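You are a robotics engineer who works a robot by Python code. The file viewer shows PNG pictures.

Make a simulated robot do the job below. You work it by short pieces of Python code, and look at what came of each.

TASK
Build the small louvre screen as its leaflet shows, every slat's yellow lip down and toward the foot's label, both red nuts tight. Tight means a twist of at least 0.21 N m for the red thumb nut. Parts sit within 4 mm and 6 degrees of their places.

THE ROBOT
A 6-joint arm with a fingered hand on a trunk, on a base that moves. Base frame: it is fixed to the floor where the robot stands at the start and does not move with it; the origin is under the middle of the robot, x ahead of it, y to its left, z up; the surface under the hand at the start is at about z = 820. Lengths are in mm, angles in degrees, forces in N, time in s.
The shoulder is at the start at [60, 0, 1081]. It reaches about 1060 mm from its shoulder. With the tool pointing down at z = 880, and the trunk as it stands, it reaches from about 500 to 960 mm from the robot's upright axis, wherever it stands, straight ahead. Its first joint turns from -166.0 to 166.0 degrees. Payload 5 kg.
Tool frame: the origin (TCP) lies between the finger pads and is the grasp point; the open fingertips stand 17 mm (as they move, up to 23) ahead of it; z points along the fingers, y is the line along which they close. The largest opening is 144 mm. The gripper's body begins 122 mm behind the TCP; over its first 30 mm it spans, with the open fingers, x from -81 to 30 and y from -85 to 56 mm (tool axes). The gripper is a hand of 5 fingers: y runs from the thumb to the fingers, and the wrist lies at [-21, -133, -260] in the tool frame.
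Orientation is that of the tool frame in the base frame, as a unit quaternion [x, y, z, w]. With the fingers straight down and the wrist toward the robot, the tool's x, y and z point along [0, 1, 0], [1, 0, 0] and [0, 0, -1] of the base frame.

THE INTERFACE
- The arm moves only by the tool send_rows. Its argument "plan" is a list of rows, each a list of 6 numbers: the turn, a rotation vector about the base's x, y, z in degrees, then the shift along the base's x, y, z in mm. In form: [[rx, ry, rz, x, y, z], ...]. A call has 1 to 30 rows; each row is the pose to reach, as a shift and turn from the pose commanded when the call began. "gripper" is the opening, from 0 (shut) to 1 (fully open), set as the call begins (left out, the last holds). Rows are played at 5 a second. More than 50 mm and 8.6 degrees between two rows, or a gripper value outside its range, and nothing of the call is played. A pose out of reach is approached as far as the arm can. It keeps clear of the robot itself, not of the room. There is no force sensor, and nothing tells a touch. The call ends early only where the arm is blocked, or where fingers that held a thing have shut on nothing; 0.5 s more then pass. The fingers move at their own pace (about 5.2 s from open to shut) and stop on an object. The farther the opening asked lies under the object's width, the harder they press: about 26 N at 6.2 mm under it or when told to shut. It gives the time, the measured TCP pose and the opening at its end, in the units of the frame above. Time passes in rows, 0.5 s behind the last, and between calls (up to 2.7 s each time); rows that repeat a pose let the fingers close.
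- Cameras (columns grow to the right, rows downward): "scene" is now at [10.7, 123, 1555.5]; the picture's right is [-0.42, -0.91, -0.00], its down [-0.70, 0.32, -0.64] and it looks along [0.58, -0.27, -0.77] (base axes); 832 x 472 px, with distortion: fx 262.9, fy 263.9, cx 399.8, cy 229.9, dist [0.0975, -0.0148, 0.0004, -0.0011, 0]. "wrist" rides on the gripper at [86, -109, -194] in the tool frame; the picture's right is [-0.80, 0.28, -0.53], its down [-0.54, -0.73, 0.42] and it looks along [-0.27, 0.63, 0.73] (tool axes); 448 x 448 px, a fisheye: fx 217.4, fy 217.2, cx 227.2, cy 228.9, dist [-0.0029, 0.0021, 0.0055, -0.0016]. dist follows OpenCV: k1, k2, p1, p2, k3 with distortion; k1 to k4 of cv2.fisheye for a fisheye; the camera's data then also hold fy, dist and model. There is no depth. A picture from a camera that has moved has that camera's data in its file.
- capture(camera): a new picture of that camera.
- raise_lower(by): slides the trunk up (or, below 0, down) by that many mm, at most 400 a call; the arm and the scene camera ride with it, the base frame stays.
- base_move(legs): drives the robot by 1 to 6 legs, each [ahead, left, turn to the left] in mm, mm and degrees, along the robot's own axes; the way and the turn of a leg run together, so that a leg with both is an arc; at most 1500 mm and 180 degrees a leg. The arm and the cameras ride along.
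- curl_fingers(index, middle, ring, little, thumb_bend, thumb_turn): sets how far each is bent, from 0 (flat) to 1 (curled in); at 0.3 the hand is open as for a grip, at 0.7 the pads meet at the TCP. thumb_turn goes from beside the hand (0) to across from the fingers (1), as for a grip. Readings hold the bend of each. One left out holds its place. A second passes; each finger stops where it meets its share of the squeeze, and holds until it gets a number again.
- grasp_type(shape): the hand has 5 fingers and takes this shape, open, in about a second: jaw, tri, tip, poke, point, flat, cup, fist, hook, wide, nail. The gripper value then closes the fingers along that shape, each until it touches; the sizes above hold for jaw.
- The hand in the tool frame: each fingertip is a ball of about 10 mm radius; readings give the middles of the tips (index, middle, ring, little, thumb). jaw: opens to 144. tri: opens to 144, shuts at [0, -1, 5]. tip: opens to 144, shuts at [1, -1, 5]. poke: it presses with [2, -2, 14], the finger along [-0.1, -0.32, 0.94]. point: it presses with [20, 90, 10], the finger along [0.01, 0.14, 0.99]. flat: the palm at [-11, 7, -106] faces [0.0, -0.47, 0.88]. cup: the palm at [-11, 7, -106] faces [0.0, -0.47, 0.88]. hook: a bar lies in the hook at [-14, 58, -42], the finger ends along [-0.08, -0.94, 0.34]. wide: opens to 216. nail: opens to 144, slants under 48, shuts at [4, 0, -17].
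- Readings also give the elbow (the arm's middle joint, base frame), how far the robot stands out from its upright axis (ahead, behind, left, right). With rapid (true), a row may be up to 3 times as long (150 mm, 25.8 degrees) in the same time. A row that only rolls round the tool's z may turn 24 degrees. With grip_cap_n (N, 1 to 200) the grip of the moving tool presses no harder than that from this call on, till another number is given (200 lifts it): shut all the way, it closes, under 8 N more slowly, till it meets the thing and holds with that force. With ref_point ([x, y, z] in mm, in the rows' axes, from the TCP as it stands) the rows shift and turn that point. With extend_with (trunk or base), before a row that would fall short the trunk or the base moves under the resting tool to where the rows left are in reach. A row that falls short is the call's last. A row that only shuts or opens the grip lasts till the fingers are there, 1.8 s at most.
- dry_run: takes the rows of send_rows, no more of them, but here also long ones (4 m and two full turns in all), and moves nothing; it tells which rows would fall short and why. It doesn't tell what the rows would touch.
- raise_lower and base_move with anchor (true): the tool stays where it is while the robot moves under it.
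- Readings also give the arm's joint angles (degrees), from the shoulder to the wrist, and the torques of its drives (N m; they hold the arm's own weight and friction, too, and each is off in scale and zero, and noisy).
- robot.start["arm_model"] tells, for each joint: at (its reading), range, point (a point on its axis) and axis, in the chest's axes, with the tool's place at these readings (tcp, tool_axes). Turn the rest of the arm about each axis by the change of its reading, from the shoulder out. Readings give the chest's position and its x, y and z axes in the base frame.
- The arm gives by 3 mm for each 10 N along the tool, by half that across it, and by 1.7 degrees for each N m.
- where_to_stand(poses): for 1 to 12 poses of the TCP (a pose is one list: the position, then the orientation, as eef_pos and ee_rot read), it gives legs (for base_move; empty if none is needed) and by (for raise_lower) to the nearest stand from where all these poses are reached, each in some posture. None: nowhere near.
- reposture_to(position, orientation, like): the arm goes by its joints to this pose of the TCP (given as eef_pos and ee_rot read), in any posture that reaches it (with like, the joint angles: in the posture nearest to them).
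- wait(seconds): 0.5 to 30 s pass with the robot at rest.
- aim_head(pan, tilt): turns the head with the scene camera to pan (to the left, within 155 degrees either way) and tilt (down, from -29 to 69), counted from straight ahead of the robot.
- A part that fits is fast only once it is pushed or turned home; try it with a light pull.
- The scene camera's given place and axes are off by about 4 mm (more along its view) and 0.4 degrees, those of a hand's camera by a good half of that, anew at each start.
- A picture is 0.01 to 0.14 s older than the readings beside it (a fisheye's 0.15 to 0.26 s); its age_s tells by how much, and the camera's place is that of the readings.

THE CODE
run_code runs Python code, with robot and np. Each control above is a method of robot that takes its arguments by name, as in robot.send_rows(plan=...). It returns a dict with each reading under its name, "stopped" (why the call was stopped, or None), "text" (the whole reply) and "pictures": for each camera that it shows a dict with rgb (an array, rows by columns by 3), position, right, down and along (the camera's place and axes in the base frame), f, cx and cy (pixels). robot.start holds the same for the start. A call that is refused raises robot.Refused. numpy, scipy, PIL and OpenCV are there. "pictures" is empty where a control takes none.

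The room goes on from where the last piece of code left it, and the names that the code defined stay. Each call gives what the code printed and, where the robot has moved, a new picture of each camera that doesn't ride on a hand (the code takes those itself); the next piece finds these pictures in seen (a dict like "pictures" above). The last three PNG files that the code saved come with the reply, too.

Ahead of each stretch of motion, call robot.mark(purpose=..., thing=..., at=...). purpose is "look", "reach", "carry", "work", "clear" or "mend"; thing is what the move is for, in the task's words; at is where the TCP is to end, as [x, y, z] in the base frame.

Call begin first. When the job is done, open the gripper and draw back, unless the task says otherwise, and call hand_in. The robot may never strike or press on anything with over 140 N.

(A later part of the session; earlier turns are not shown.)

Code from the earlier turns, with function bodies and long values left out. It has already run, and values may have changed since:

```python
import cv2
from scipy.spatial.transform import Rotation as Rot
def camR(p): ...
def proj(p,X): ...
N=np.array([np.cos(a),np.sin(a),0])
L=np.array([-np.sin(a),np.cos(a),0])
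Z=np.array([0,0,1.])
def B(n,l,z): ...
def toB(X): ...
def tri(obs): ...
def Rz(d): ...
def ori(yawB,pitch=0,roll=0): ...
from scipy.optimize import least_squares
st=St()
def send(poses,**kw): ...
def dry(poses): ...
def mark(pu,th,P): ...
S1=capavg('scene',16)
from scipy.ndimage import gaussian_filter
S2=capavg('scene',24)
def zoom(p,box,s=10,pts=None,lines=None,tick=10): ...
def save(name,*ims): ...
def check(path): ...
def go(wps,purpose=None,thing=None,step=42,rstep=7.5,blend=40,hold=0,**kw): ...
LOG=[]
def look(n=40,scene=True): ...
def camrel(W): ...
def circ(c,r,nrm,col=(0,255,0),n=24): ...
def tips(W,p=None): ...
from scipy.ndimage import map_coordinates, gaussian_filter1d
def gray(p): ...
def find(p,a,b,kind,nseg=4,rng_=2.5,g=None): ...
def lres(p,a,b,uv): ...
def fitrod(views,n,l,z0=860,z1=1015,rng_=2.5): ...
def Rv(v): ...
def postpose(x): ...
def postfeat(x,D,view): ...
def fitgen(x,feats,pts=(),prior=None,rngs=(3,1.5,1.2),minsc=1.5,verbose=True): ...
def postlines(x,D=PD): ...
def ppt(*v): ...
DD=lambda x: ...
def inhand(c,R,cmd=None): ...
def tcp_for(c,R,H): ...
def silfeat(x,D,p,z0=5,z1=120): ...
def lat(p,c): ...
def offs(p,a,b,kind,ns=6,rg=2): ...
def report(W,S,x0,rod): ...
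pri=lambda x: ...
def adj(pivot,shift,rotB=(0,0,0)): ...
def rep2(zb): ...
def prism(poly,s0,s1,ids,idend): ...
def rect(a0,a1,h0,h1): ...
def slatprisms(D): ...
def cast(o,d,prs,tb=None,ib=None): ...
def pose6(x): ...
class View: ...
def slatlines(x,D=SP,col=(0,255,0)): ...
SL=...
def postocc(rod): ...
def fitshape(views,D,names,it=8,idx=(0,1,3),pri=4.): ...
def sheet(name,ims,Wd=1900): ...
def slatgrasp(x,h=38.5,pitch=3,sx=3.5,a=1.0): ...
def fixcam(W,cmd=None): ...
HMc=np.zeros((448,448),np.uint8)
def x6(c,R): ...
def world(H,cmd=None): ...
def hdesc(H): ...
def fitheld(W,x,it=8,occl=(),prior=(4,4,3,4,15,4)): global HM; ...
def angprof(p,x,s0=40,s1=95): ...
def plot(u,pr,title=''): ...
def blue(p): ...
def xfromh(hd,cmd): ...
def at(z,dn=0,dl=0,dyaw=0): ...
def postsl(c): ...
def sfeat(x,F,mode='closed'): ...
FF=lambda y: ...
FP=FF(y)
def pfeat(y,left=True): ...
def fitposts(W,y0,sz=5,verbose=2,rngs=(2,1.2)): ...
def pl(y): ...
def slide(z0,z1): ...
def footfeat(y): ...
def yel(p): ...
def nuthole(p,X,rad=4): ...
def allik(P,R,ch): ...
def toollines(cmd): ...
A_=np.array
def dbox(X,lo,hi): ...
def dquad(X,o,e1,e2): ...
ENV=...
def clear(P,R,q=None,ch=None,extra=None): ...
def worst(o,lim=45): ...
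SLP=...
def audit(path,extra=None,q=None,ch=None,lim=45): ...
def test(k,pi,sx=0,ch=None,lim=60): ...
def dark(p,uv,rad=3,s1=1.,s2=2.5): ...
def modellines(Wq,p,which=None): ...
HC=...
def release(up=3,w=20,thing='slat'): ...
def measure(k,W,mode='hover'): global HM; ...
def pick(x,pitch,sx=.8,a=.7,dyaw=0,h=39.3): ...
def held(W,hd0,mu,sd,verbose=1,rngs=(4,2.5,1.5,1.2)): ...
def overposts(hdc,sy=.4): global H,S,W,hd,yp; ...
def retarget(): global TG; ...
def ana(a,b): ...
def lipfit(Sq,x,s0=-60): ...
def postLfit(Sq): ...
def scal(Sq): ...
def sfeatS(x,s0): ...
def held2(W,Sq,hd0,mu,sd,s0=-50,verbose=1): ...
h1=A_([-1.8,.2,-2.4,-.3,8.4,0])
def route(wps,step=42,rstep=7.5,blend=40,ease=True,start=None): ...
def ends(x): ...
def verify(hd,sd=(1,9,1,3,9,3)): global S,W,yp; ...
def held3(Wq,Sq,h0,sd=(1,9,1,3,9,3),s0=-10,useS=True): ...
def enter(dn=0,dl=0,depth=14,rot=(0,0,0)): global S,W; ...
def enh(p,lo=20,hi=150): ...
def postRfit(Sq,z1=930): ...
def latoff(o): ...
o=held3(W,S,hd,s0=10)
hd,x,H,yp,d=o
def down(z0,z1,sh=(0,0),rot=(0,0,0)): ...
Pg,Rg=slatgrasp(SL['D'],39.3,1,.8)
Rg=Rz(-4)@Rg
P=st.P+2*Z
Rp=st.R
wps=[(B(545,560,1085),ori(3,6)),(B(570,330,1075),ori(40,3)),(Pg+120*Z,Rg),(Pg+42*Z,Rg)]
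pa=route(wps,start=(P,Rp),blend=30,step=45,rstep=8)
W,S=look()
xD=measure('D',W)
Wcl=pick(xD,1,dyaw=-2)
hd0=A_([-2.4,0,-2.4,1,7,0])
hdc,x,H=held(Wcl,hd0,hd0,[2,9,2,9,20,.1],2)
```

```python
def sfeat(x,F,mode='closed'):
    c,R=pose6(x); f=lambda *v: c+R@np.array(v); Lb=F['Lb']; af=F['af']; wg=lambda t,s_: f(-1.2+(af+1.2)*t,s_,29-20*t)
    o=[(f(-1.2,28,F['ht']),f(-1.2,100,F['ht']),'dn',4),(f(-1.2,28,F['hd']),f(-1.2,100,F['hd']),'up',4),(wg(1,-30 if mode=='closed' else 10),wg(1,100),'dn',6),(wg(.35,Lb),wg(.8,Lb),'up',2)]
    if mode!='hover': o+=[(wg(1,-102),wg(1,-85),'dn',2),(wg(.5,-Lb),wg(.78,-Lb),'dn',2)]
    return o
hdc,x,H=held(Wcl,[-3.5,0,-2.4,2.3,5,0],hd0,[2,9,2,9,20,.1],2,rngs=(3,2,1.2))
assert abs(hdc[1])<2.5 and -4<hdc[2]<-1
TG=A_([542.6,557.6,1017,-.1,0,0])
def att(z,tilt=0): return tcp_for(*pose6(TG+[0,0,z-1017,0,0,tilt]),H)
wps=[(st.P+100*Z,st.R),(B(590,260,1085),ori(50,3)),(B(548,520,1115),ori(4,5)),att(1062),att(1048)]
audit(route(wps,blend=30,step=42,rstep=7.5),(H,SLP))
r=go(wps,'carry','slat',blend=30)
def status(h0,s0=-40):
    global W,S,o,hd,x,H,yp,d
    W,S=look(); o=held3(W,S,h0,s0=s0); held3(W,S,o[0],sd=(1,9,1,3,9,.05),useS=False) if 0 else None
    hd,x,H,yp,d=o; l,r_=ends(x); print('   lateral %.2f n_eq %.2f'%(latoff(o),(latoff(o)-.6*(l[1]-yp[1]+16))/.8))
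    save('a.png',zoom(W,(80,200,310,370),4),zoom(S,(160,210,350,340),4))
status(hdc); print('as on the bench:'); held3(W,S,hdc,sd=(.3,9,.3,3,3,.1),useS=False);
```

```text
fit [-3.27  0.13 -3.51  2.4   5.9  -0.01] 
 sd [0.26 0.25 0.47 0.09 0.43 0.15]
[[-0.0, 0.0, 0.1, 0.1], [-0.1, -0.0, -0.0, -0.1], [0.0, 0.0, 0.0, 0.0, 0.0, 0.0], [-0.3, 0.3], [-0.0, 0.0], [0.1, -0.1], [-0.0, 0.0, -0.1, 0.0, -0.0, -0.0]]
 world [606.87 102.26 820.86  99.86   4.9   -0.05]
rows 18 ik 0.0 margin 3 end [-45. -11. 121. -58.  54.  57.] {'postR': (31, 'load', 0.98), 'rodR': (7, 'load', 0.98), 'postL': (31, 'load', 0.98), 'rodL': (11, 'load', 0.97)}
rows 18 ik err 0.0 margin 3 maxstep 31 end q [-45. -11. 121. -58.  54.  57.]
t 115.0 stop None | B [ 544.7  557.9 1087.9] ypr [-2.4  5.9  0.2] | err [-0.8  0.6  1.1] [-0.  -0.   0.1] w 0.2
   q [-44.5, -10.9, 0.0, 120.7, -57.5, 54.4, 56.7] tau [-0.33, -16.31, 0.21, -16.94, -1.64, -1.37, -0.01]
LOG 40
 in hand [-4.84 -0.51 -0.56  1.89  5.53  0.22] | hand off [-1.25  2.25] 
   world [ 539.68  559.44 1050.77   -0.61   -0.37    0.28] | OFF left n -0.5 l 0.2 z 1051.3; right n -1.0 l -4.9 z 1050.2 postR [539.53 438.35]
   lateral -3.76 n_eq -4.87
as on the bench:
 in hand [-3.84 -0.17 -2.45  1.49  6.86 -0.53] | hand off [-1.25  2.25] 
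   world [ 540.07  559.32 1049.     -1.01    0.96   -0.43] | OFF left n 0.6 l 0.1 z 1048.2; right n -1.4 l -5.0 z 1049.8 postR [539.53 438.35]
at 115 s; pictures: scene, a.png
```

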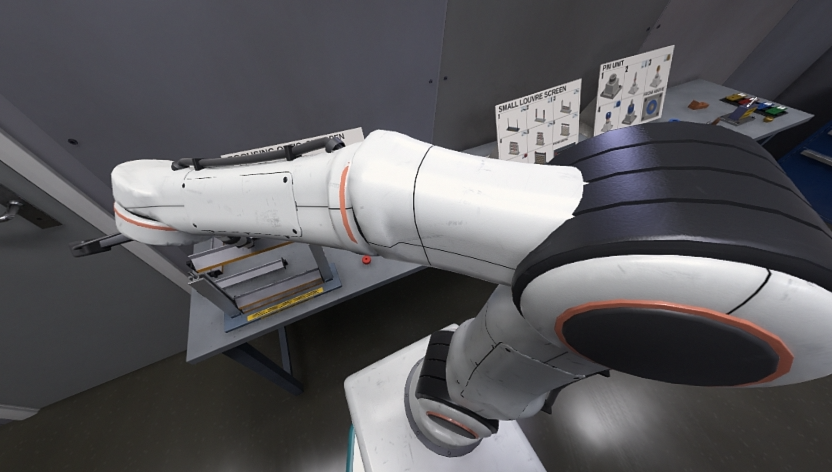

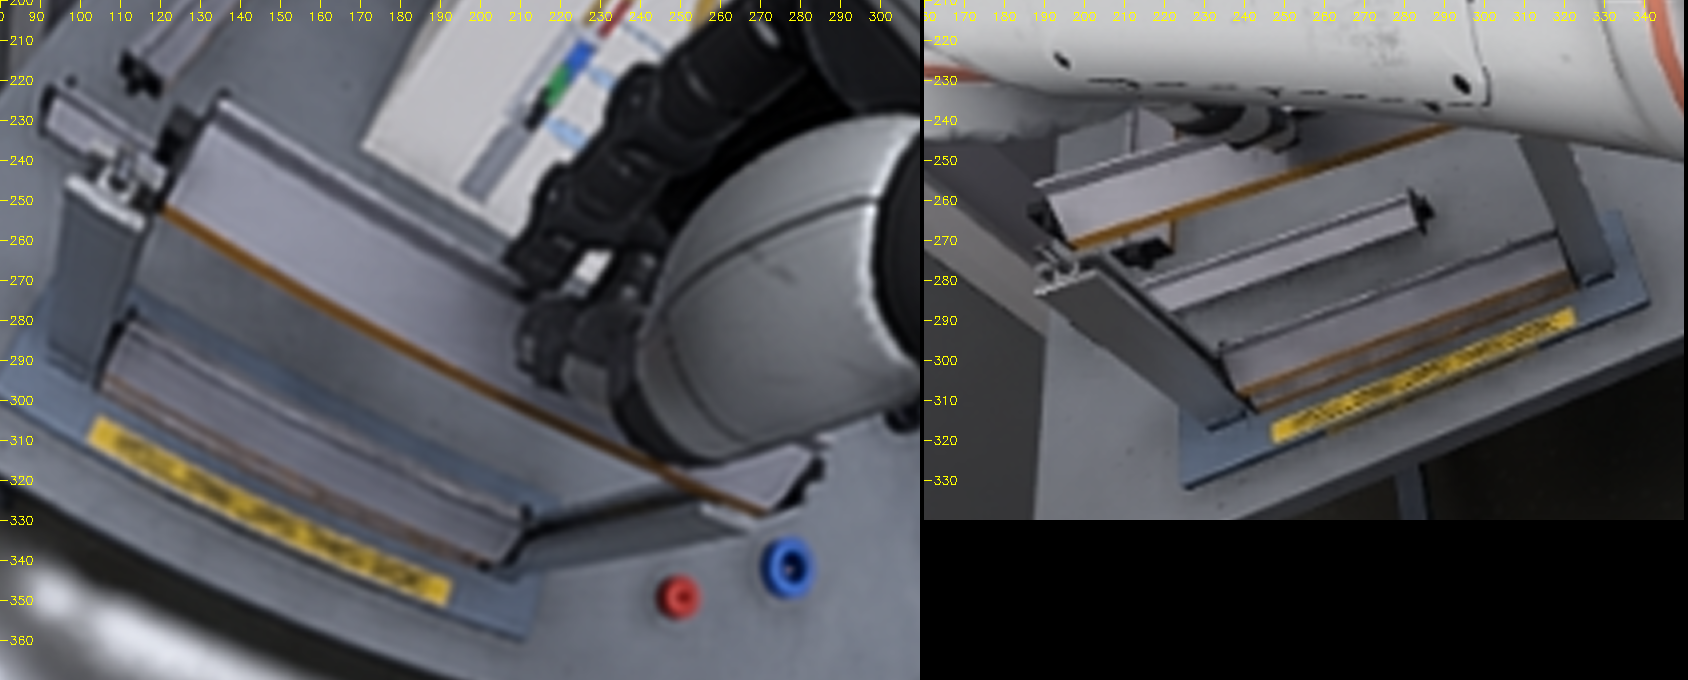

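```python
def cmp_(i,up,tilt=0,h0=None):
    Wq,Sq=LOG[i]; h0=A_(hd if h0 is None else h0,float); h0[2]=up; h0[5]=tilt
    o=held3(Wq,Sq,h0,sd=(3,9,.01,5,9,.005),useS=False); l,r_=ends(o[1]); print('   lateral %.2f n_eq %.2f'%(latoff(o),(latoff(o)-.6*(l[1]-o[3][1]+16))/.8))
    x=o[1]; print('   scene',lipfit(scal(Sq),[543,558,x[2],x[3],x[4],0],-20),'Lpost',postLfit(Sq)); return o
for i in (18,19,20): print(i); cmp_(i,-2.3,0,h1)
print(24); cmp_(24,-2.8); print(40); o=cmp_(40,-3.2)
```

```text
18
 in hand [-1.9  -0.09 -2.3  -0.55  8.44 -0.  ] | hand off [-0.69  0.99] 
   world [ 542.02  560.69 1049.94   -0.24   -0.16   -0.02] | OFF left n 1.1 l 1.5 z 1049.9; right n 0.5 l -1.7 z 1050.0 postR [541.   436.36]
   lateral -0.56 n_eq -1.82
   scene [542.45 559.16  -0.08] Lpost [537.97 686.8 ]
19
 in hand [-2.04 -0.06 -2.3  -0.56  8.   -0.  ] | hand off [-0.03  0.09] 
   world [ 542.65  559.41 1021.07   -0.06   -0.52    0.11] | OFF left n 1.4 l 0.2 z 1021.3; right n 0.9 l -1.9 z 1020.9 postR [541.66 435.3 ]
   lateral -0.44 n_eq -0.71
   scene [542.73 559.05   0.25] Lpost [537.92 686.68]
20
 in hand [-2.05 -0.28 -2.3  -0.54  8.13 -0.  ] | hand off [-1.03 -0.31] 
   world [ 541.17  558.79 1008.07   -0.04   -0.4     0.11] | OFF left n -0.2 l -0.4 z 1008.3; right n 2.0 l -3.9 z 1007.9 postR [539.13 436.7 ]
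   lateral -0.77 n_eq -0.66
   scene [542.62 559.07   0.83] Lpost [537.8  686.74]
24
 in hand [-3.36 -1.22 -2.8   2.51  6.36 -0.  ] | hand off [ 1.45 -1.23] 
   world [ 543.32  558.04 1047.86    0.01    1.03    0.02] | OFF left n 1.9 l -1.2 z 1047.9; right n 2.9 l -5.5 z 1047.8 postR [540.43 437.59]
   lateral -1.01 n_eq -0.39
   scene [540.98 559.47   0.38] Lpost [537.8  686.64]
40
 in hand [-3.56 -0.38 -3.2   1.72  6.97 -0.  ] | hand off [-1.25  2.25] 
   world [ 540.35  559.4  1048.28   -0.77    1.07    0.08] | OFF left n 0.4 l 0.2 z 1048.4; right n -0.7 l -4.9 z 1048.1 postR [539.53 438.35]
   lateral -3.50 n_eq -4.51
   scene [542.77 558.31  -0.15] Lpost [537.63 686.11]
at 115 s; pictures: none, as the robot has not moved
```

```python
LN1=B(-266,0,149)/np.hypot(266,149); LO1=B(744,176,820); LU1=B(149,0,266)/np.hypot(266,149)
MK=[(LO1+a*L+b*LU1,L,LU1,24) for a in range(110,400,45) for b in range(35,290,42)]+[(LO1+422*L,L,LU1,18),(LO1+422*L+305*LU1,L,LU1,18)]
MK+=[(B(506,l,832),L,N,16) for l in (462,490,525,560,595,630,658)]
MK+=[(B(552,308,833),L,N,22),(B(598,213,832),L,N,30),(B(461,799,820),L,N,22),(B(493,405,829),L,N,16),(B(493,715,829),L,N,16),(B(950,799,820),L,N,28),(B(960,871,1150),L,Z,18),(B(778,85,832),L,N,28),(B(520,15,828),L,N,30)]
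def patch(p,g,X,e1,e2,rad,n=21):
    t=np.linspace(-rad,rad,n); G=X+t[:,None,None]*e1+t[None,:,None]*e2; return proj(p,G.reshape(-1,3))
def samp(g,q): return map_coordinates(g,[q[:,1],q[:,0]],order=3,prefilter=False,mode='nearest')
def movecam(p,v,piv):
    dR=Rv(B(*v[3:])); q=dict(p); M=dR@camR(p); q.update(position=piv+B(*v[:3])+dR@(p['position']-piv),right=M[:,0],down=M[:,1],along=M[:,2]); return q
HMs=cv2.erode(HMc,np.ones((5,5),np.uint8)); cv2.fillPoly(HMs,[A_([(85,215),(140,208),(215,255),(310,305),(295,345),(265,340),(190,305),(115,265)],np.int32)],0)
def register(ref,p,piv,masks=(HMs,HMs),MK=MK,verbose=True):
    g0=gaussian_filter(ref['rgbf'][...,:].mean(2),.5); g1=gaussian_filter(p['rgbf'].mean(2),.5); v=np.zeros(6)
    for it in range(2):
        pp=movecam(p,v,piv); ob=[]
        for X,e1,e2,rad in MK:
            q0=patch(ref,g0,X,e1,e2,rad); q1=patch(pp,g1,X,e1,e2,rad)
            if min(q0.min(),q1.min())<2 or max(q0.max(),q1.max())>444: continue
            if masks[0][q0[:,1].astype(int),q0[:,0].astype(int)].min()==0 or masks[1][q1[:,1].astype(int),q1[:,0].astype(int)].min()==0: continue
            a=samp(g0,q0); 
            if a.std()<4: continue
            a=(a-a.mean())/a.std()
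            def f(s_): b=samp(g1,q1+s_); return (b-b.mean())/b.std()-a
            rr=least_squares(f,[0,0],diff_step=None,x_scale=1,max_nfev=25)
            if (rr.fun**2).mean()>.15: continue
            Hh=rr.jac.T@rr.jac; w,V=np.linalg.eigh(Hh); ob.append((X,proj(pp,X)[0]+rr.x,V*np.sqrt(w/w.max())))
        F=lambda v: np.concatenate([(proj(movecam(p,v,piv),X)[0]-u)@M for X,u,M in ob]+[v*A_([.02,.02,.02,.1,.1,.1])])
        rr=least_squares(F,v,loss='soft_l1',f_scale=.15); v=rr.x
    if verbose: print('  reg',v,'n',len(ob),'rms %.2f'%np.sqrt((F(v)**2).mean()),'sd',(.15*np.sqrt(np.diag(np.linalg.inv(rr.jac.T@rr.jac))))[:3])
    return v
REF=fixcam(LOG[31][0])
def truecmd(Wq,verbose=True):
    P,R=Wq['cmd']; v=register(REF,fixcam(Wq),P,verbose=verbose); q=dict(Wq); q['cmd']=(P+B(*v[:3]),Rv(B(*v[3:]))@R); q['v']=v; return q
TW={}
for i in (18,19,20,24,26,27,28,30,31,33,34,35,36,40):
    print(i,end=''); TW[i]=truecmd(LOG[i][0]); print('      posts',fitposts(TW[i],[541.4,684.3,541.7,433,1016],.1,0),'scene L',postLfit(LOG[i][1]))
```

```text
18  reg [-0.96  0.01 -1.73 -0.23 -0.17 -0.07] n 15 rms 0.11 sd [0.52 0.36 0.58]
      posts [ 540.83  683.43  540.66  435.36 1015.96] scene L [537.97 686.8 ]
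19  reg [-0.01 -0.74 -1.09 -0.24 -0.12 -0.26] n 14 rms 0.10 sd [0.35 0.33 0.49]
      posts [ 541.71  683.81  541.44  433.91 1015.95] scene L [537.92 686.68]
20  reg [ 0.05 -1.26  0.19 -0.26  0.04  0.28] n 16 rms 0.11 sd [0.28 0.33 0.49]
      posts [ 542.22  684.06  541.88  433.52 1015.96] scene L [537.8  686.74]
24  reg [ 0.82 -1.7   1.31 -0.47 -0.37 -0.02] n 18 rms 0.08 sd [0.42 0.31 0.53]
      posts [ 541.78  683.88  541.54  434.21 1015.96] scene L [537.8  686.64]
26  reg [ 0.23 -0.23 -0.62  0.04  0.24  0.07] n 18 rms 0.11 sd [0.34 0.28 0.48]
      posts [ 541.61  683.6   542.84  431.32 1016.  ] scene L [537.87 686.71]
27  reg [-0.03  0.09 -0.2   0.25 -0.01  0.1 ] n 19 rms 0.12 sd [0.33 0.3  0.5 ]
      posts [ 541.62  683.5   541.7   433.44 1015.94] scene L [537.94 686.72]
28  reg [ 0.01 -0.5   2.05 -0.36  0.05  0.26] n 18 rms 0.14 sd [0.28 0.28 0.46]
      posts [ 541.91  683.63  541.24  433.7  1015.94] scene L [538.17 686.89]
30  reg [ 0.29 -0.81  0.27  0.21 -0.28  0.35] n 19 rms 0.11 sd [0.33 0.29 0.49]
      posts [ 541.86  683.46  542.84  431.49 1015.99] scene L [537.9 686.7]
31  reg [0. 0. 0. 0. 0. 0.] n 19 rms 0.00 sd [0.26 0.25 0.37]
      posts [ 542.03  683.82  542.21  432.65 1015.96] scene L [537.83 686.68]
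33  reg [-0.03 -0.01  1.7  -0.25  0.13  0.29] n 19 rms 0.10 sd [0.29 0.3  0.49]
      posts [ 542.62  684.09  542.07  432.6  1015.96] scene L [537.99 686.76]
34  reg [-0.03 -0.78  0.81 -0.45  0.45  0.2 ] n 16 rms 0.08 sd [0.29 0.3  0.47]
      posts [ 543.    683.88  542.11  433.68 1015.94] scene L [538.15 686.55]
35  reg [-0.49 -0.67  0.65 -0.32  0.23 -0.15] n 16 rms 0.10 sd [0.32 0.3  0.56]
      posts [ 542.94  683.87  542.3   433.   1015.95] scene L [538.54 686.78]
36  reg [-0.38 -0.91  0.23  0.01  0.06  0.2 ] n 15 rms 0.08 sd [0.29 0.3  0.6 ]
      posts [ 542.58  683.51  541.97  433.25 1015.95] scene L [538.37 686.61]
40  reg [-0.41  0.54  0.54 -0.06  0.1   0.26] n 17 rms 0.11 sd [0.47 0.34 0.6 ]
      posts [ 542.18  683.65  541.53  434.93 1015.98] scene L [537.63 686.11]
at 115 s; pictures: none, as the robot has not moved
```

```python
def slatreg(Wt,h0,up=None,tilt=None,sd=None):
    h0=A_(h0,float); s_=A_(sd if sd is not None else (3,9,1,5,9,3),float)
    if up is not None: h0[2]=up; s_[2]=.01
    if tilt is not None: h0[5]=tilt; s_[5]=.005
    g=lambda h:xfromh(h,Wt['cmd'])[0]
    h=fitgen(h0,[(blue(fixcam(Wt)),lambda h:sfeat(g(h),FP))],prior=lambda h:.1*(h-h0)/s_,verbose=0,minsc=2,rngs=(3,2,1.2))
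    x,H=xfromh(h,Wt['cmd']); l,r_=ends(x); print('  hand',h,'world',x[3:],'ends',l.round(1),r_.round(1)); return h,x,H
for i in (18,19,20): print(i,end=''); slatreg(TW[i],h1,-2.3,0)
print(24,end=''); slatreg(TW[24],hd,-2.8,0)
for i,t in ((27,0),(28,-6),(30,-2),(31,-2),(33,-7),(34,-6.5),(35,-5),(36,-5)):
    print(i,end=''); slatreg(TW[i],[-3,0,-2.8,0,10,t],-2.8,None)
print(40,end=''); slatreg(TW[40],hd,-3.2,0); print(40,end=''); slatreg(TW[40],hd,-3.2,None);
```

```text
18  hand [-1.9  -0.09 -2.3  -0.55  8.44 -0.  ] world [-0.31 -0.33 -0.25] ends [ 542.5  669.6 1047.7] [ 541.3  449.6 1048.7]
19  hand [-2.04 -0.06 -2.3  -0.56  8.   -0.  ] world [-0.32 -0.65 -0.13] ends [ 543.4  668.4 1019.7] [ 542.1  448.4 1020.2]
20  hand [-2.05 -0.28 -2.3  -0.54  8.13 -0.  ] world [ 0.24 -0.35 -0.15] ends [ 541.8  667.7 1008. ] [ 542.7  447.7 1008.6]
24  hand [-3.36 -1.22 -2.8   2.51  6.36 -0.  ] world [-0.02  0.66 -0.45] ends [ 543.   667.3 1048.3] [ 542.9  447.3 1050. ]
27  hand [-3.17 -1.09 -2.8   1.13  7.46 -0.2 ] world [-0.7   0.77 -0.05] ends [ 543.3  669.  1022.1] [ 540.7  449.  1022.3]
28  hand [-3.2  -0.53 -2.8   0.2  10.72 -5.4 ] world [-1.49  4.08 -5.77] ends [541.8 664.2 998.7] [ 537.7  445.3 1020.7]
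30  hand [-3.24 -0.01 -2.8   1.59  8.99 -2.05] world [-0.54  2.71 -1.73] ends [ 542.3  668.  1019.8] [ 540.6  448.1 1026.5]
31  hand [-3.24 -0.08 -2.8   1.6   8.97 -2.08] world [-0.04  0.49 -0.24] ends [ 542.3  668.  1022.4] [ 542.1  448.  1023.4]
33  hand [-3.43 -0.51 -2.8   0.03 10.24 -6.98] world [-1.01  1.93 -5.16] ends [ 542.6  664.2 1000.8] [ 539.4  445.1 1020.6]
34  hand [-3.44 -0.05 -2.8  -1.17 11.39 -7.57] world [-1.15  3.44 -5.79] ends [543.3 667.  998.9] [ 540.2  448.2 1021. ]
35  hand [-3.41  0.12 -2.8  -1.18 11.91 -5.43] world [-0.29  3.75 -3.51] ends [ 543.6  669.1 1003. ] [ 543.4  449.5 1016.4]
36  hand [-3.1  -1.01 -2.8  -1.45 11.33 -4.4 ] world [-0.33  0.04  0.63] ends [ 544.1  668.  1000. ] [542.8 448.  997.6]
40  hand [-3.56 -0.38 -3.2   1.72  6.97 -0.  ] world [-0.51  1.18  0.01] ends [ 542.1  667.6 1048.9] [ 540.1  447.6 1048.8]
40  hand [-3.4   0.29 -3.2   1.13  7.33 -1.25] world [-1.11  1.54 -1.18] ends [ 543.1  667.5 1046.6] [ 539.   447.6 1051.1]
at 115 s; pictures: none, as the robot has not moved
```

```python
def fromends(l,r_,roll=0):
    l=A_(l,float); r_=A_(r_,float); u=l-r_; u[1]=np.sqrt(220**2-u[0]**2-u[2]**2); c=l-u/2
    return A_([*c,-np.degrees(np.arctan2(u[0],u[1])),roll,np.degrees(np.arcsin(u[2]/220))])
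def cmdfor(xt,xn):
    ct,Rt=pose6(xt); cn,Rn=pose6(xn); dR=Rt@Rn.T; return ct+dR@(st.P-cn),dR@st.R
def entry(xn,nl=542.5,nr=542.8,ll=667.6,skip=0):
    E=[((nl,ll,1038),(nr,0,1041)),((nl,ll,1028),(nr,0,1033)),((nl,ll,1023),(nr,0,1029)),((nl,ll,1019.5),(nr,0,1025.5)),((nl,ll+.5,1016.5),(nr,0,1023)),((nl,ll+1.6,1015),(nr,0,1021.5)),((nl,ll+1.6,1014.5),(nr,0,1019)),((nl,ll+1.6,1014),(nr,0,1016.5)),((nl,ll+1.4,1014),(nr,0,1014.2)),((nl,ll+1.4,1014),(nr,0,1014))]
    path=[cmdfor(fromends(*e),xn) for e in E[skip:]]; mark('carry','slat',path[-1][0]); return send(path)
def after(up):
    global W,S,Wt,hd,x,H
    Wp=W; W,S=look(); Wt=truecmd(W); hp=hd.copy(); hd,x,H=slatreg(Wt,hd,up,None); print('  change',hd-hp)
    save('a.png',zoom(ana(Wp,W),(100,200,300,340),4),zoom(W,(95,205,155,270),8),zoom(W,(250,295,310,360),8))
hd,x,H=slatreg(TW[40],hd,-3.2,-.3)
r=entry(x); after(-3.2)
```

```text
hand [-3.52 -0.28 -3.2   1.58  7.11 -0.3 ] world [-0.66  1.32 -0.27] ends [ 542.3  667.6 1048.3] [ 539.8  447.6 1049.4]
t 117.1 stop None | B [ 546.5  559.  1052.3] ypr [-2.   7.3  0.5] | err [0.3 0.4 0.2] [-0.1 -0.1 -0.2] w 0.2
   q [-44.9, -9.5, 0.0, 125.1, -62.0, 49.0, 65.6] tau [-0.46, -16.52, 0.22, -16.74, -1.78, -1.11, 0.01]
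LOG 41
  reg [ 0.67 -1.31  0.84 -0.48  0.24  0.02] n 19 rms 0.09 sd [0.29 0.28 0.44]
  hand [-3.21  1.12 -3.2   1.87  7.94 -1.03] world [ 0.12  0.97 -1.18] ends [ 543.2  667.8 1012.1] [ 543.8  447.8 1016.6]
  change [ 0.3   1.39 -0.    0.29  0.83 -0.73]
at 117 s; pictures: scene, a.png
```

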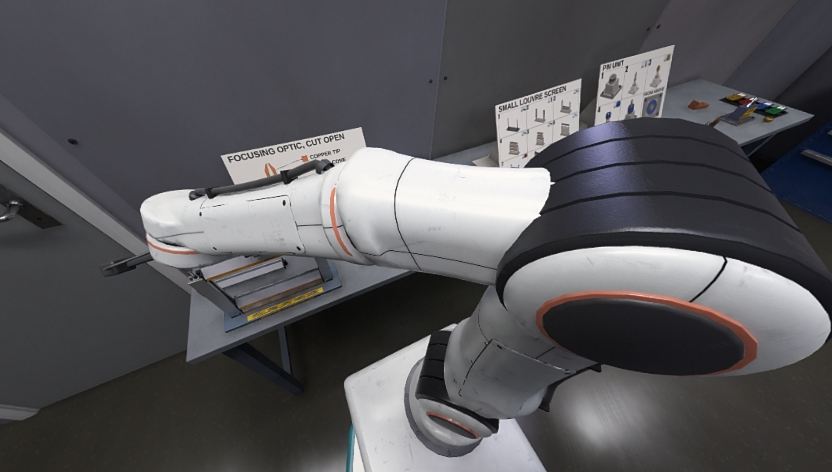

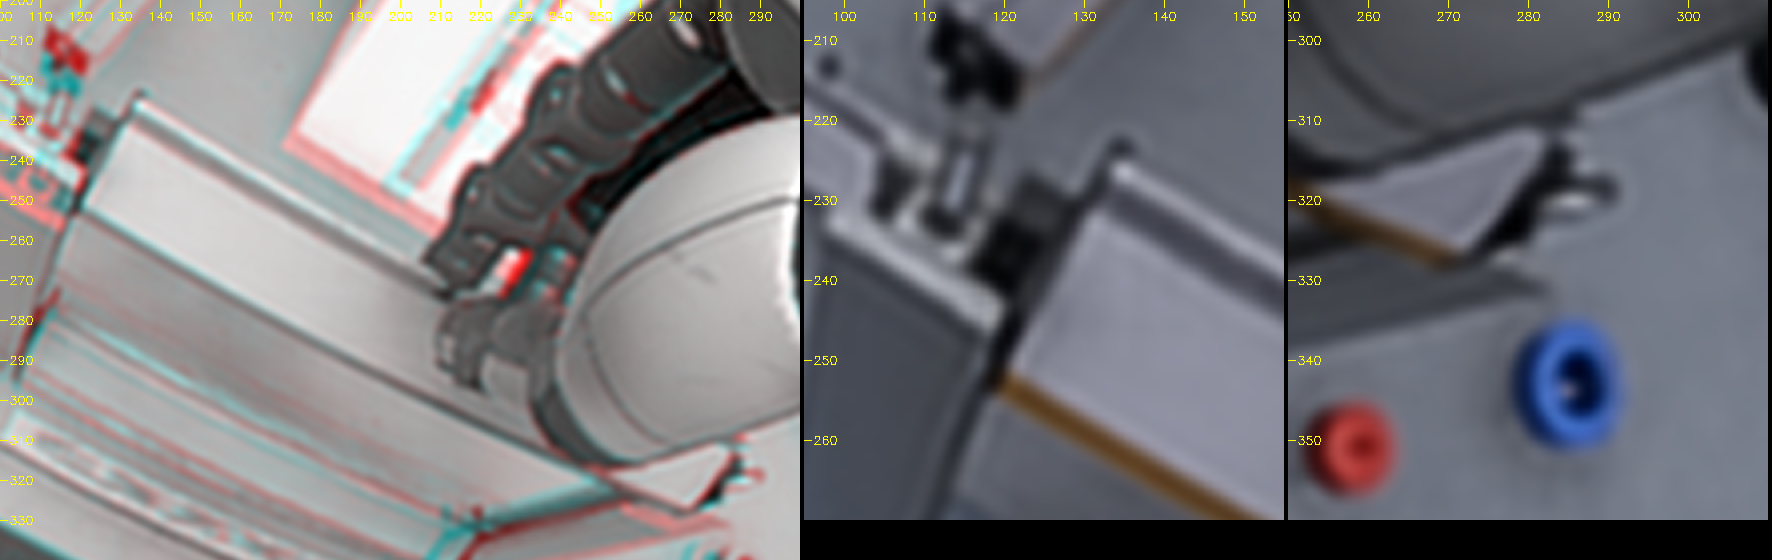

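```python
def seat(k,up):
    """k: number of slats already in"""
    global hd,x,H
    t0=hd[5]; z0=x[2]
    path=[cmdfor(A_([x[0]*(1-t)+542.8*t,x[1]*(1-t)+558*t,z0-dz,x[3]*(1-t),x[4]*(1-t),x[5]*(1-.6*t)]),x) for t,dz in ((.4,4),(1,11),(1,12))]
    mark('carry','slat',path[-1][0]); send(path); after(up)
    if abs(hd[5]-t0)>1.2 or max(e[2] for e in ends(x))>1012: print('NOT IN'); return
    path=down(x[2],834.5+24*k); assert check(path)
    mark('carry','slat',path[-1][0]); send(path)
    W,S=look(); held(W,hd,hd,[.5,9,.01,3,20,3],0)
    save('b.png',zoom(W,(95,180,330,360),4))
seat(2,-3.2)
```

```text
t 118.1 stop None | B [ 544.3  556.1 1040.6] ypr [-2.1  8.   1.1] | err [-0.5 -2.2  0.5] [-0.3  0.1 -0.1] w 0.2
   q [-45.0, -9.6, 0.0, 127.3, -64.5, 46.8, 70.2] tau [-1.07, -15.58, 0.41, -16.92, -1.76, -0.87, 0.03]
LOG 42
  reg [ 0.92 -1.55  0.96 -0.19  0.27  0.09] n 19 rms 0.12 sd [0.29 0.29 0.51]
  hand [-3.18  1.14 -3.2   1.65  7.82 -0.83] world [-0.14 -0.09  0.05] ends [ 543.4  668.1 1002.6] [ 542.9  448.1 1002.4]
  change [ 0.03  0.02 -0.   -0.22 -0.12  0.2 ]
rows 8 ik err 0.0 margin 12 maxstep 6 end q [-45.   2. 135. -86.  36. 103.]
t 120.2 stop None | B [544.6 558.7 920.4] ypr [-2.   8.1  1. ] | err [-0.2  0.4  0.3] [-0.3  0.  -0. ] w 0.2
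   q [-45.1, 2.1, 0.0, 134.8, -85.9, 36.9, 102.6] tau [-0.53, -16.87, 0.16, -13.41, -1.04, 0.18, -0.03]
LOG 43
 world [542.01 559.45 881.56  -0.17   0.53  -0.27]
at 120 s; pictures: scene, a.png, b.png
```

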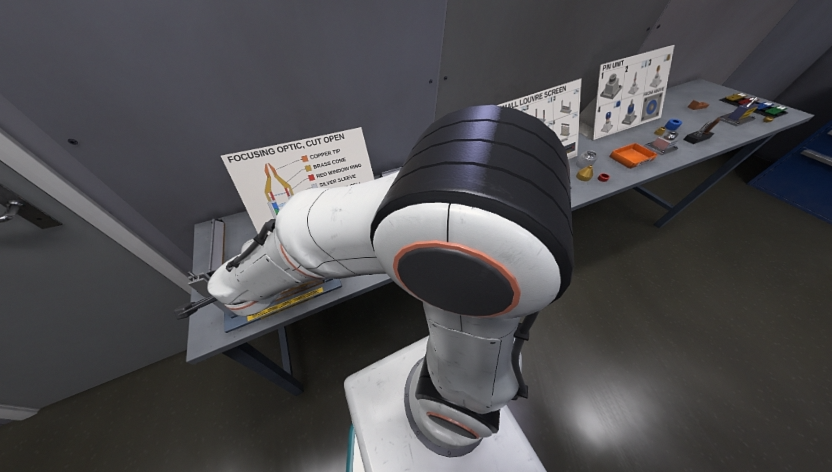

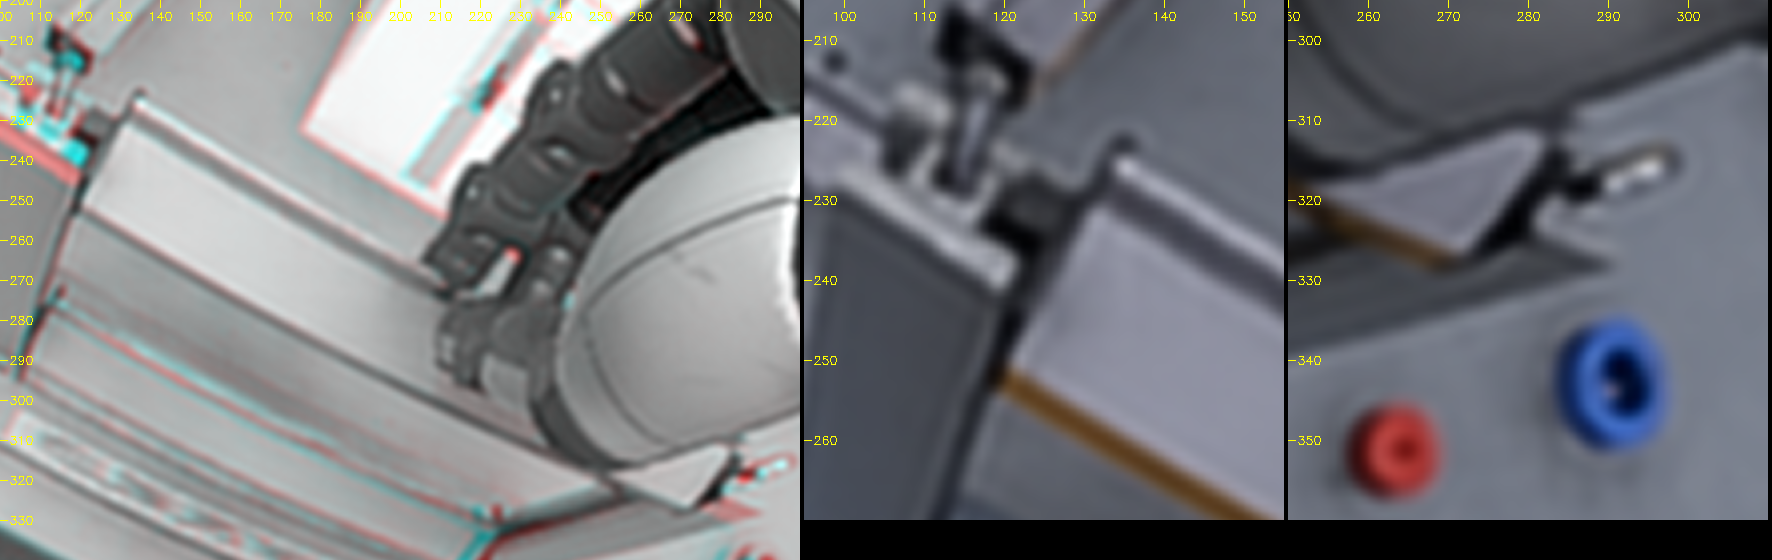

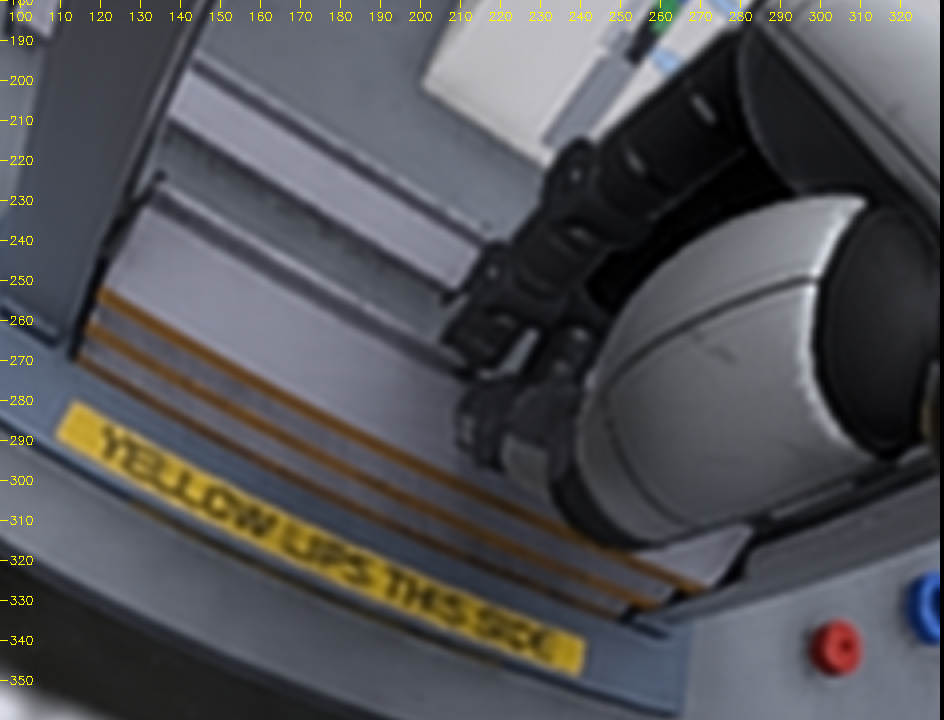

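```python
Pg,Rg=slatgrasp(SL['E'],39.3,15,.8,0)
wps=[(B(545,558,1082),ori(-2,9)),(B(600,350,1082),ori(-1,11)),(Pg+B(-45,0,110),Rg),(Pg+B(-14,0,42),Rg)]
audit(route(wps,blend=30,step=45)+[(Pg,Rg)])
r=release(1,16)
r=go(wps,'reach','slat',blend=30,step=45)
W,S=look(); xE=measure('E',W)
p=fixcam(W); print('wall foot / bench back edge')
save('a.png',zoom(p,(0,0,448,448),2,tick=50,lines=slatlines(xE)+[(B(950,250,820),B(950,-100,820),(255,0,0))]),zoom(S,(170,130,460,340),3.4,tick=50))
```

```text
rows 23 ik 0.0 margin 13 end [ 27.  52.  71.  63.  26. -91.] {'postR': (30, 'curl', 0.0), 'rodR': (23, 'thumb', 0.26), 'wall': (1, 'fing', 0.99)}
t 121.1 stop None | B [545.  558.9 920.3] ypr [-2.   8.1  1. ] | err [ 0.2  0.5 -0.8] [-0.3  0.  -0. ] w 9.5
   q [-45.1, 2.2, 0.0, 134.7, -85.8, 36.8, 102.6] tau [-0.87, -17.86, 0.16, -13.34, -1.26, 0.48, -0.03]
rows 22 ik err 0.0 margin 13 maxstep 20 end q [ 28.  47.  74.  58.  27. -87.]
t 126.7 stop None | B [899.5  -1.4 901.6] ypr [-0.6 14.8 -0.3] | err [-0.5 -0.2  0.3] [-0.3  0.2 -0.2] w 17.3
   q [27.4, 46.0, 0.0, 75.0, 57.8, 26.3, -86.6] tau [-0.28, -38.28, 0.32, -16.03, 1.26, -0.05, 0.03]
LOG 44
render fit [914.87  -1.57  -0.96] line fit [914.1   -0.49  -0.8 ]
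wall foot / bench back edge
at 127 s; pictures: scene, a.png
```

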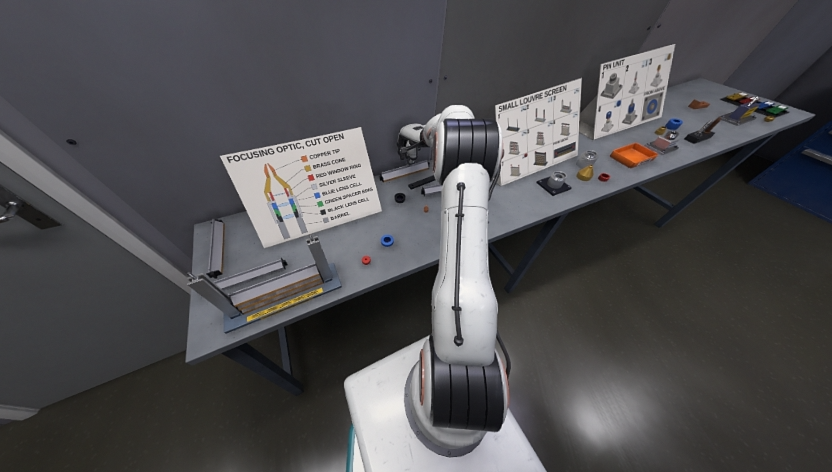

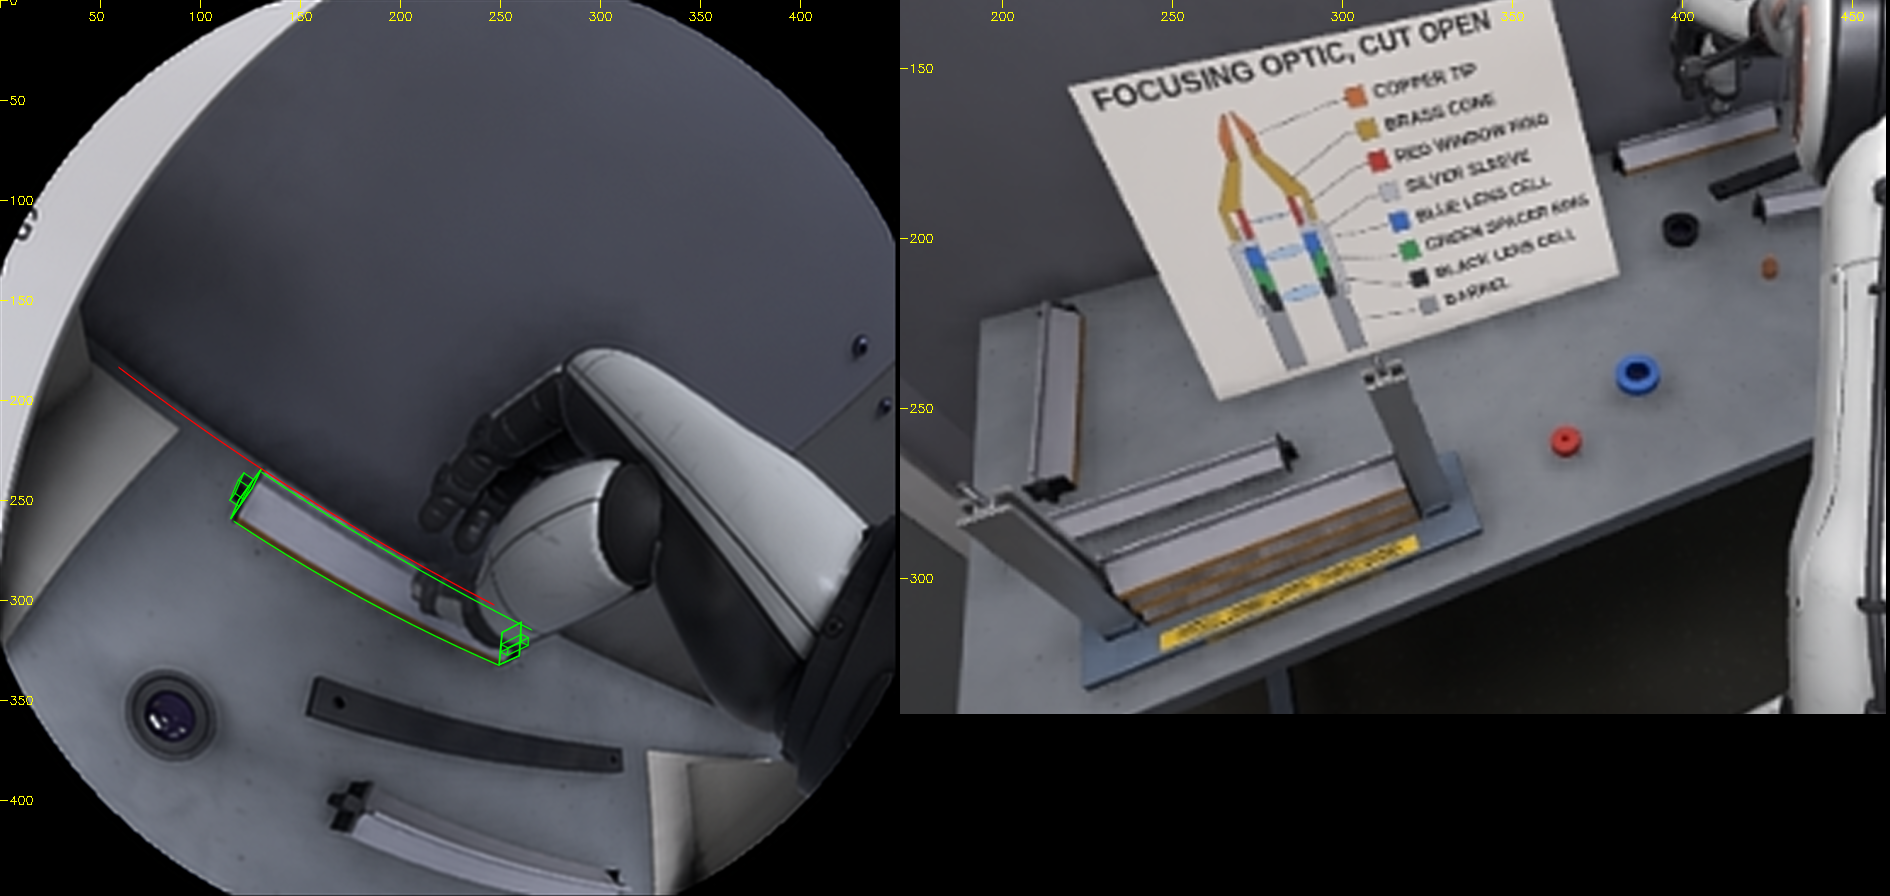

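```python
ob=[(q,dark(q,u)) for q,u in zip((LOG[0][0],S1,S2),((298,99),(514,86),(430,81)))]+[(p,(430.5,173.3))]; X,e=tri(ob); print('wall screw',toB(X),A_(e).T)
assert toB(X)[0]>955
Pg,Rg=slatgrasp(xE,39.0,15,.8,-2.5)
r=go([(Pg+B(-1,0,16),Rg),(Pg,Rg)],'reach','slat',step=14,blend=10)
er=toB(A_(r['eef_pos'])-st.P); assert abs(er[0])<3
r=send([(Pg,Rg)]*4,gripper=0.0); print(r['fingertips'])
Wcl,_=look(scene=False)
hdc,x,H=held(Wcl,[-3,0,-2.8,1,10,0],[-2.8,0,-2.8,1,9,0],[2,9,2,9,20,.1],2)
save('a.png',zoom(fixcam(Wcl),(110,200,300,340),5),zoom(fixcam(Wcl),(110,200,300,340),5,lines=slatlines(x)))
```

```text
wall screw [ 956.06 -120.26 1150.68] [[-0.4   0.17  0.45 -0.29]
 [-0.12  0.24 -0.06 -1.56]]
rows 6 ik err 0.0 margin 67 maxstep 2 end q [ 27.  51.  73.  65.  25. -93.]
t 128.3 stop None | B [904.2  -4.1 864.8] ypr [-1.2 16.8 -0.8] | err [-7.4 -4.4  5.8] [-0.8 -1.8 -0.6] w 16.5
   q [27.3, 49.9, 0.0, 75.1, 73.0, 23.5, -100.7] tau [-5.31, -32.44, 0.59, -18.21, 1.64, -0.08, 0.1]
Traceback (most recent call last):
  File "code90", line 6, in <module>
    er=toB(A_(r['eef_pos'])-st.P); assert abs(er[0])<3
                                          ^^^^^^^^^^^^
AssertionError
at 128 s; pictures: scene
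```

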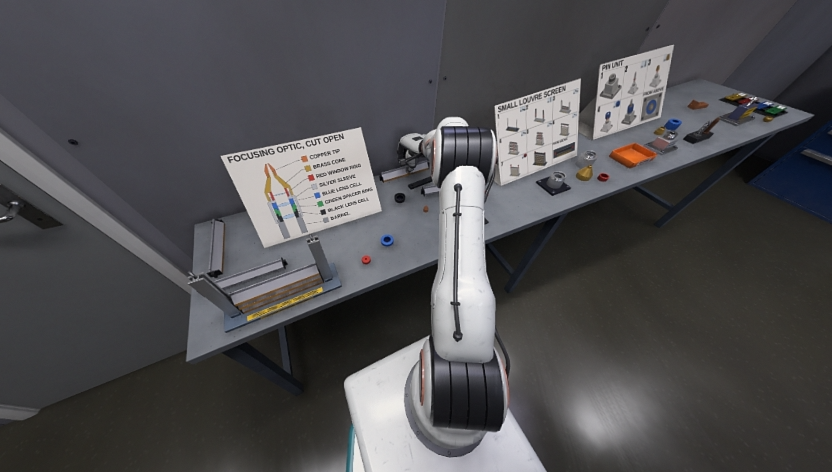

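```python
W,S=look(); print(r['fingertips'],r['bend'])
Wr=dict(W); Wr['cmd']=(A_(r['eef_pos']),Rot.from_quat(r['ee_rot']).as_matrix())
print(worst(clear(*Wr['cmd']),80))
xx=measure('E',Wr,'open')
save('a.png',zoom(enh(fixcam(Wr),0,140),(0,0,448,448),2,tick=50,lines=slatlines(xE)),zoom(enh(S,0,170),(370,120,450,195),12,lines=modellines(Wr,S,['fing'])))
```

```text
LOG 45
[[13.5, 18.7, 6.4], [-12.9, 16.4, 5.1], [-34.8, -10.5, -78.4], [-50.5, -11.7, -87.9], [-0.1, -20.2, 3.8]] [0.65, 0.67, 0.95, 0.96, 0.65, 1.0]
{'wall': (12, 'fing')}
render fit [911.67  -2.77  -0.98] line fit [910.9   -1.84  -1.01]
at 128 s; pictures: a.png
```

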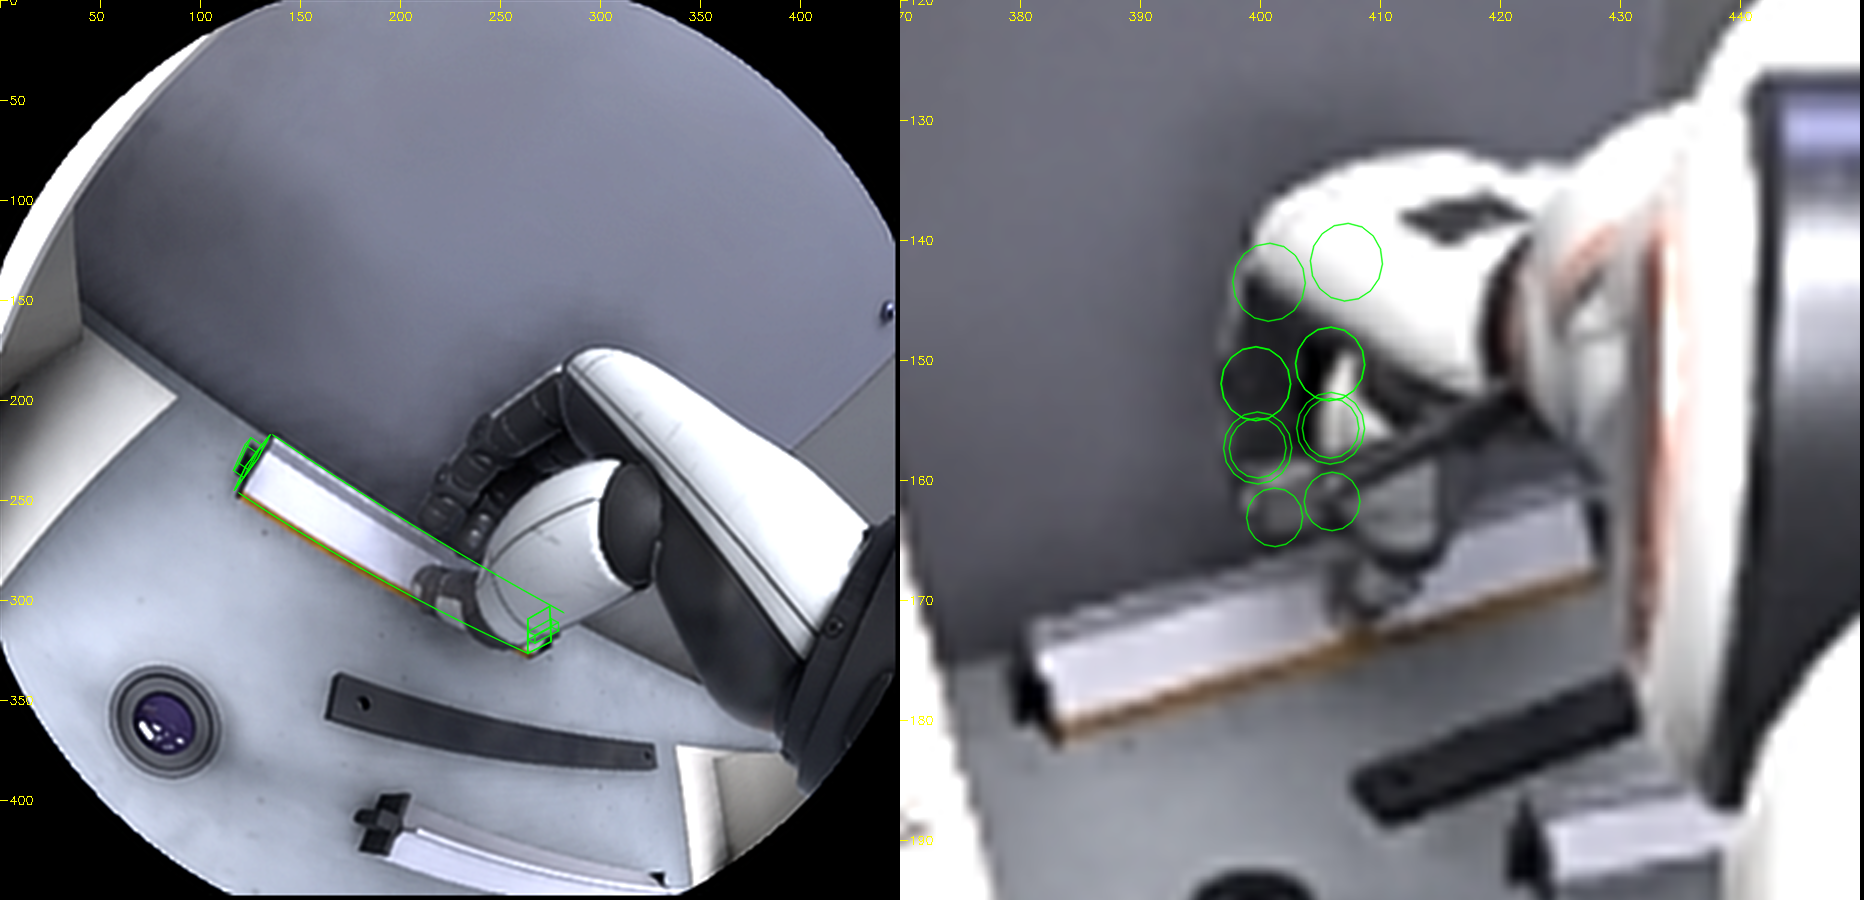

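```python
HC+=[('fing',A_([-13,44,-90.]),A_([-13,53,-42.]),13),('fing',A_([-13,53,-42.]),A_([-13,38,-14.]),12)]
HS=[(n,a+(b-a)*t,r_) for n,a,b,r_ in HC for t in np.linspace(0,1,int(np.linalg.norm(b-a)/6)+2)]
HSn=[h[0] for h in HS]; HSp=A_([h[1] for h in HS]); HSr=A_([h[2] for h in HS]); ENV['wall']=lambda X:955-X[:,0]
path=[(B(n,-.5,z),ori(-.9,pi)) for n,z,pi in ((905.5,863,19.5),(905.5,862,22),(906,858,23),(906,853.7,23),(906,853.5,23))]
mark('mend','slat',path[-1][0]); r=send(path); print(r['fingertips'])
W,S=look(); xx=measure('E',W,'hover')
save('a.png',zoom(fixcam(W),(100,190,310,350),5,lines=slatlines(xx)))
```

```text
t 130.0 stop None | B [905.3   0.  852.3] ypr [-1.1 23.1  0.2] | err [-0.7  0.5 -1.2] [ 0.2 -0.1 -0.1] w 17.7
   q [28.3, 49.7, 0.0, 80.9, 100.5, 28.2, -130.5] tau [-0.39, -38.94, 0.0, -15.75, 1.15, 1.91, 0.04]
[[13.5, 18.7, 6.4], [-12.0, 18.9, 6.3], [-34.8, -10.5, -78.4], [-50.5, -11.7, -87.9], [-0.1, -20.2, 3.8]]
LOG 46
render fit [912.09  -3.04  -1.03] line fit [911.56  -1.82  -0.76]
at 130 s; pictures: scene, a.png
```

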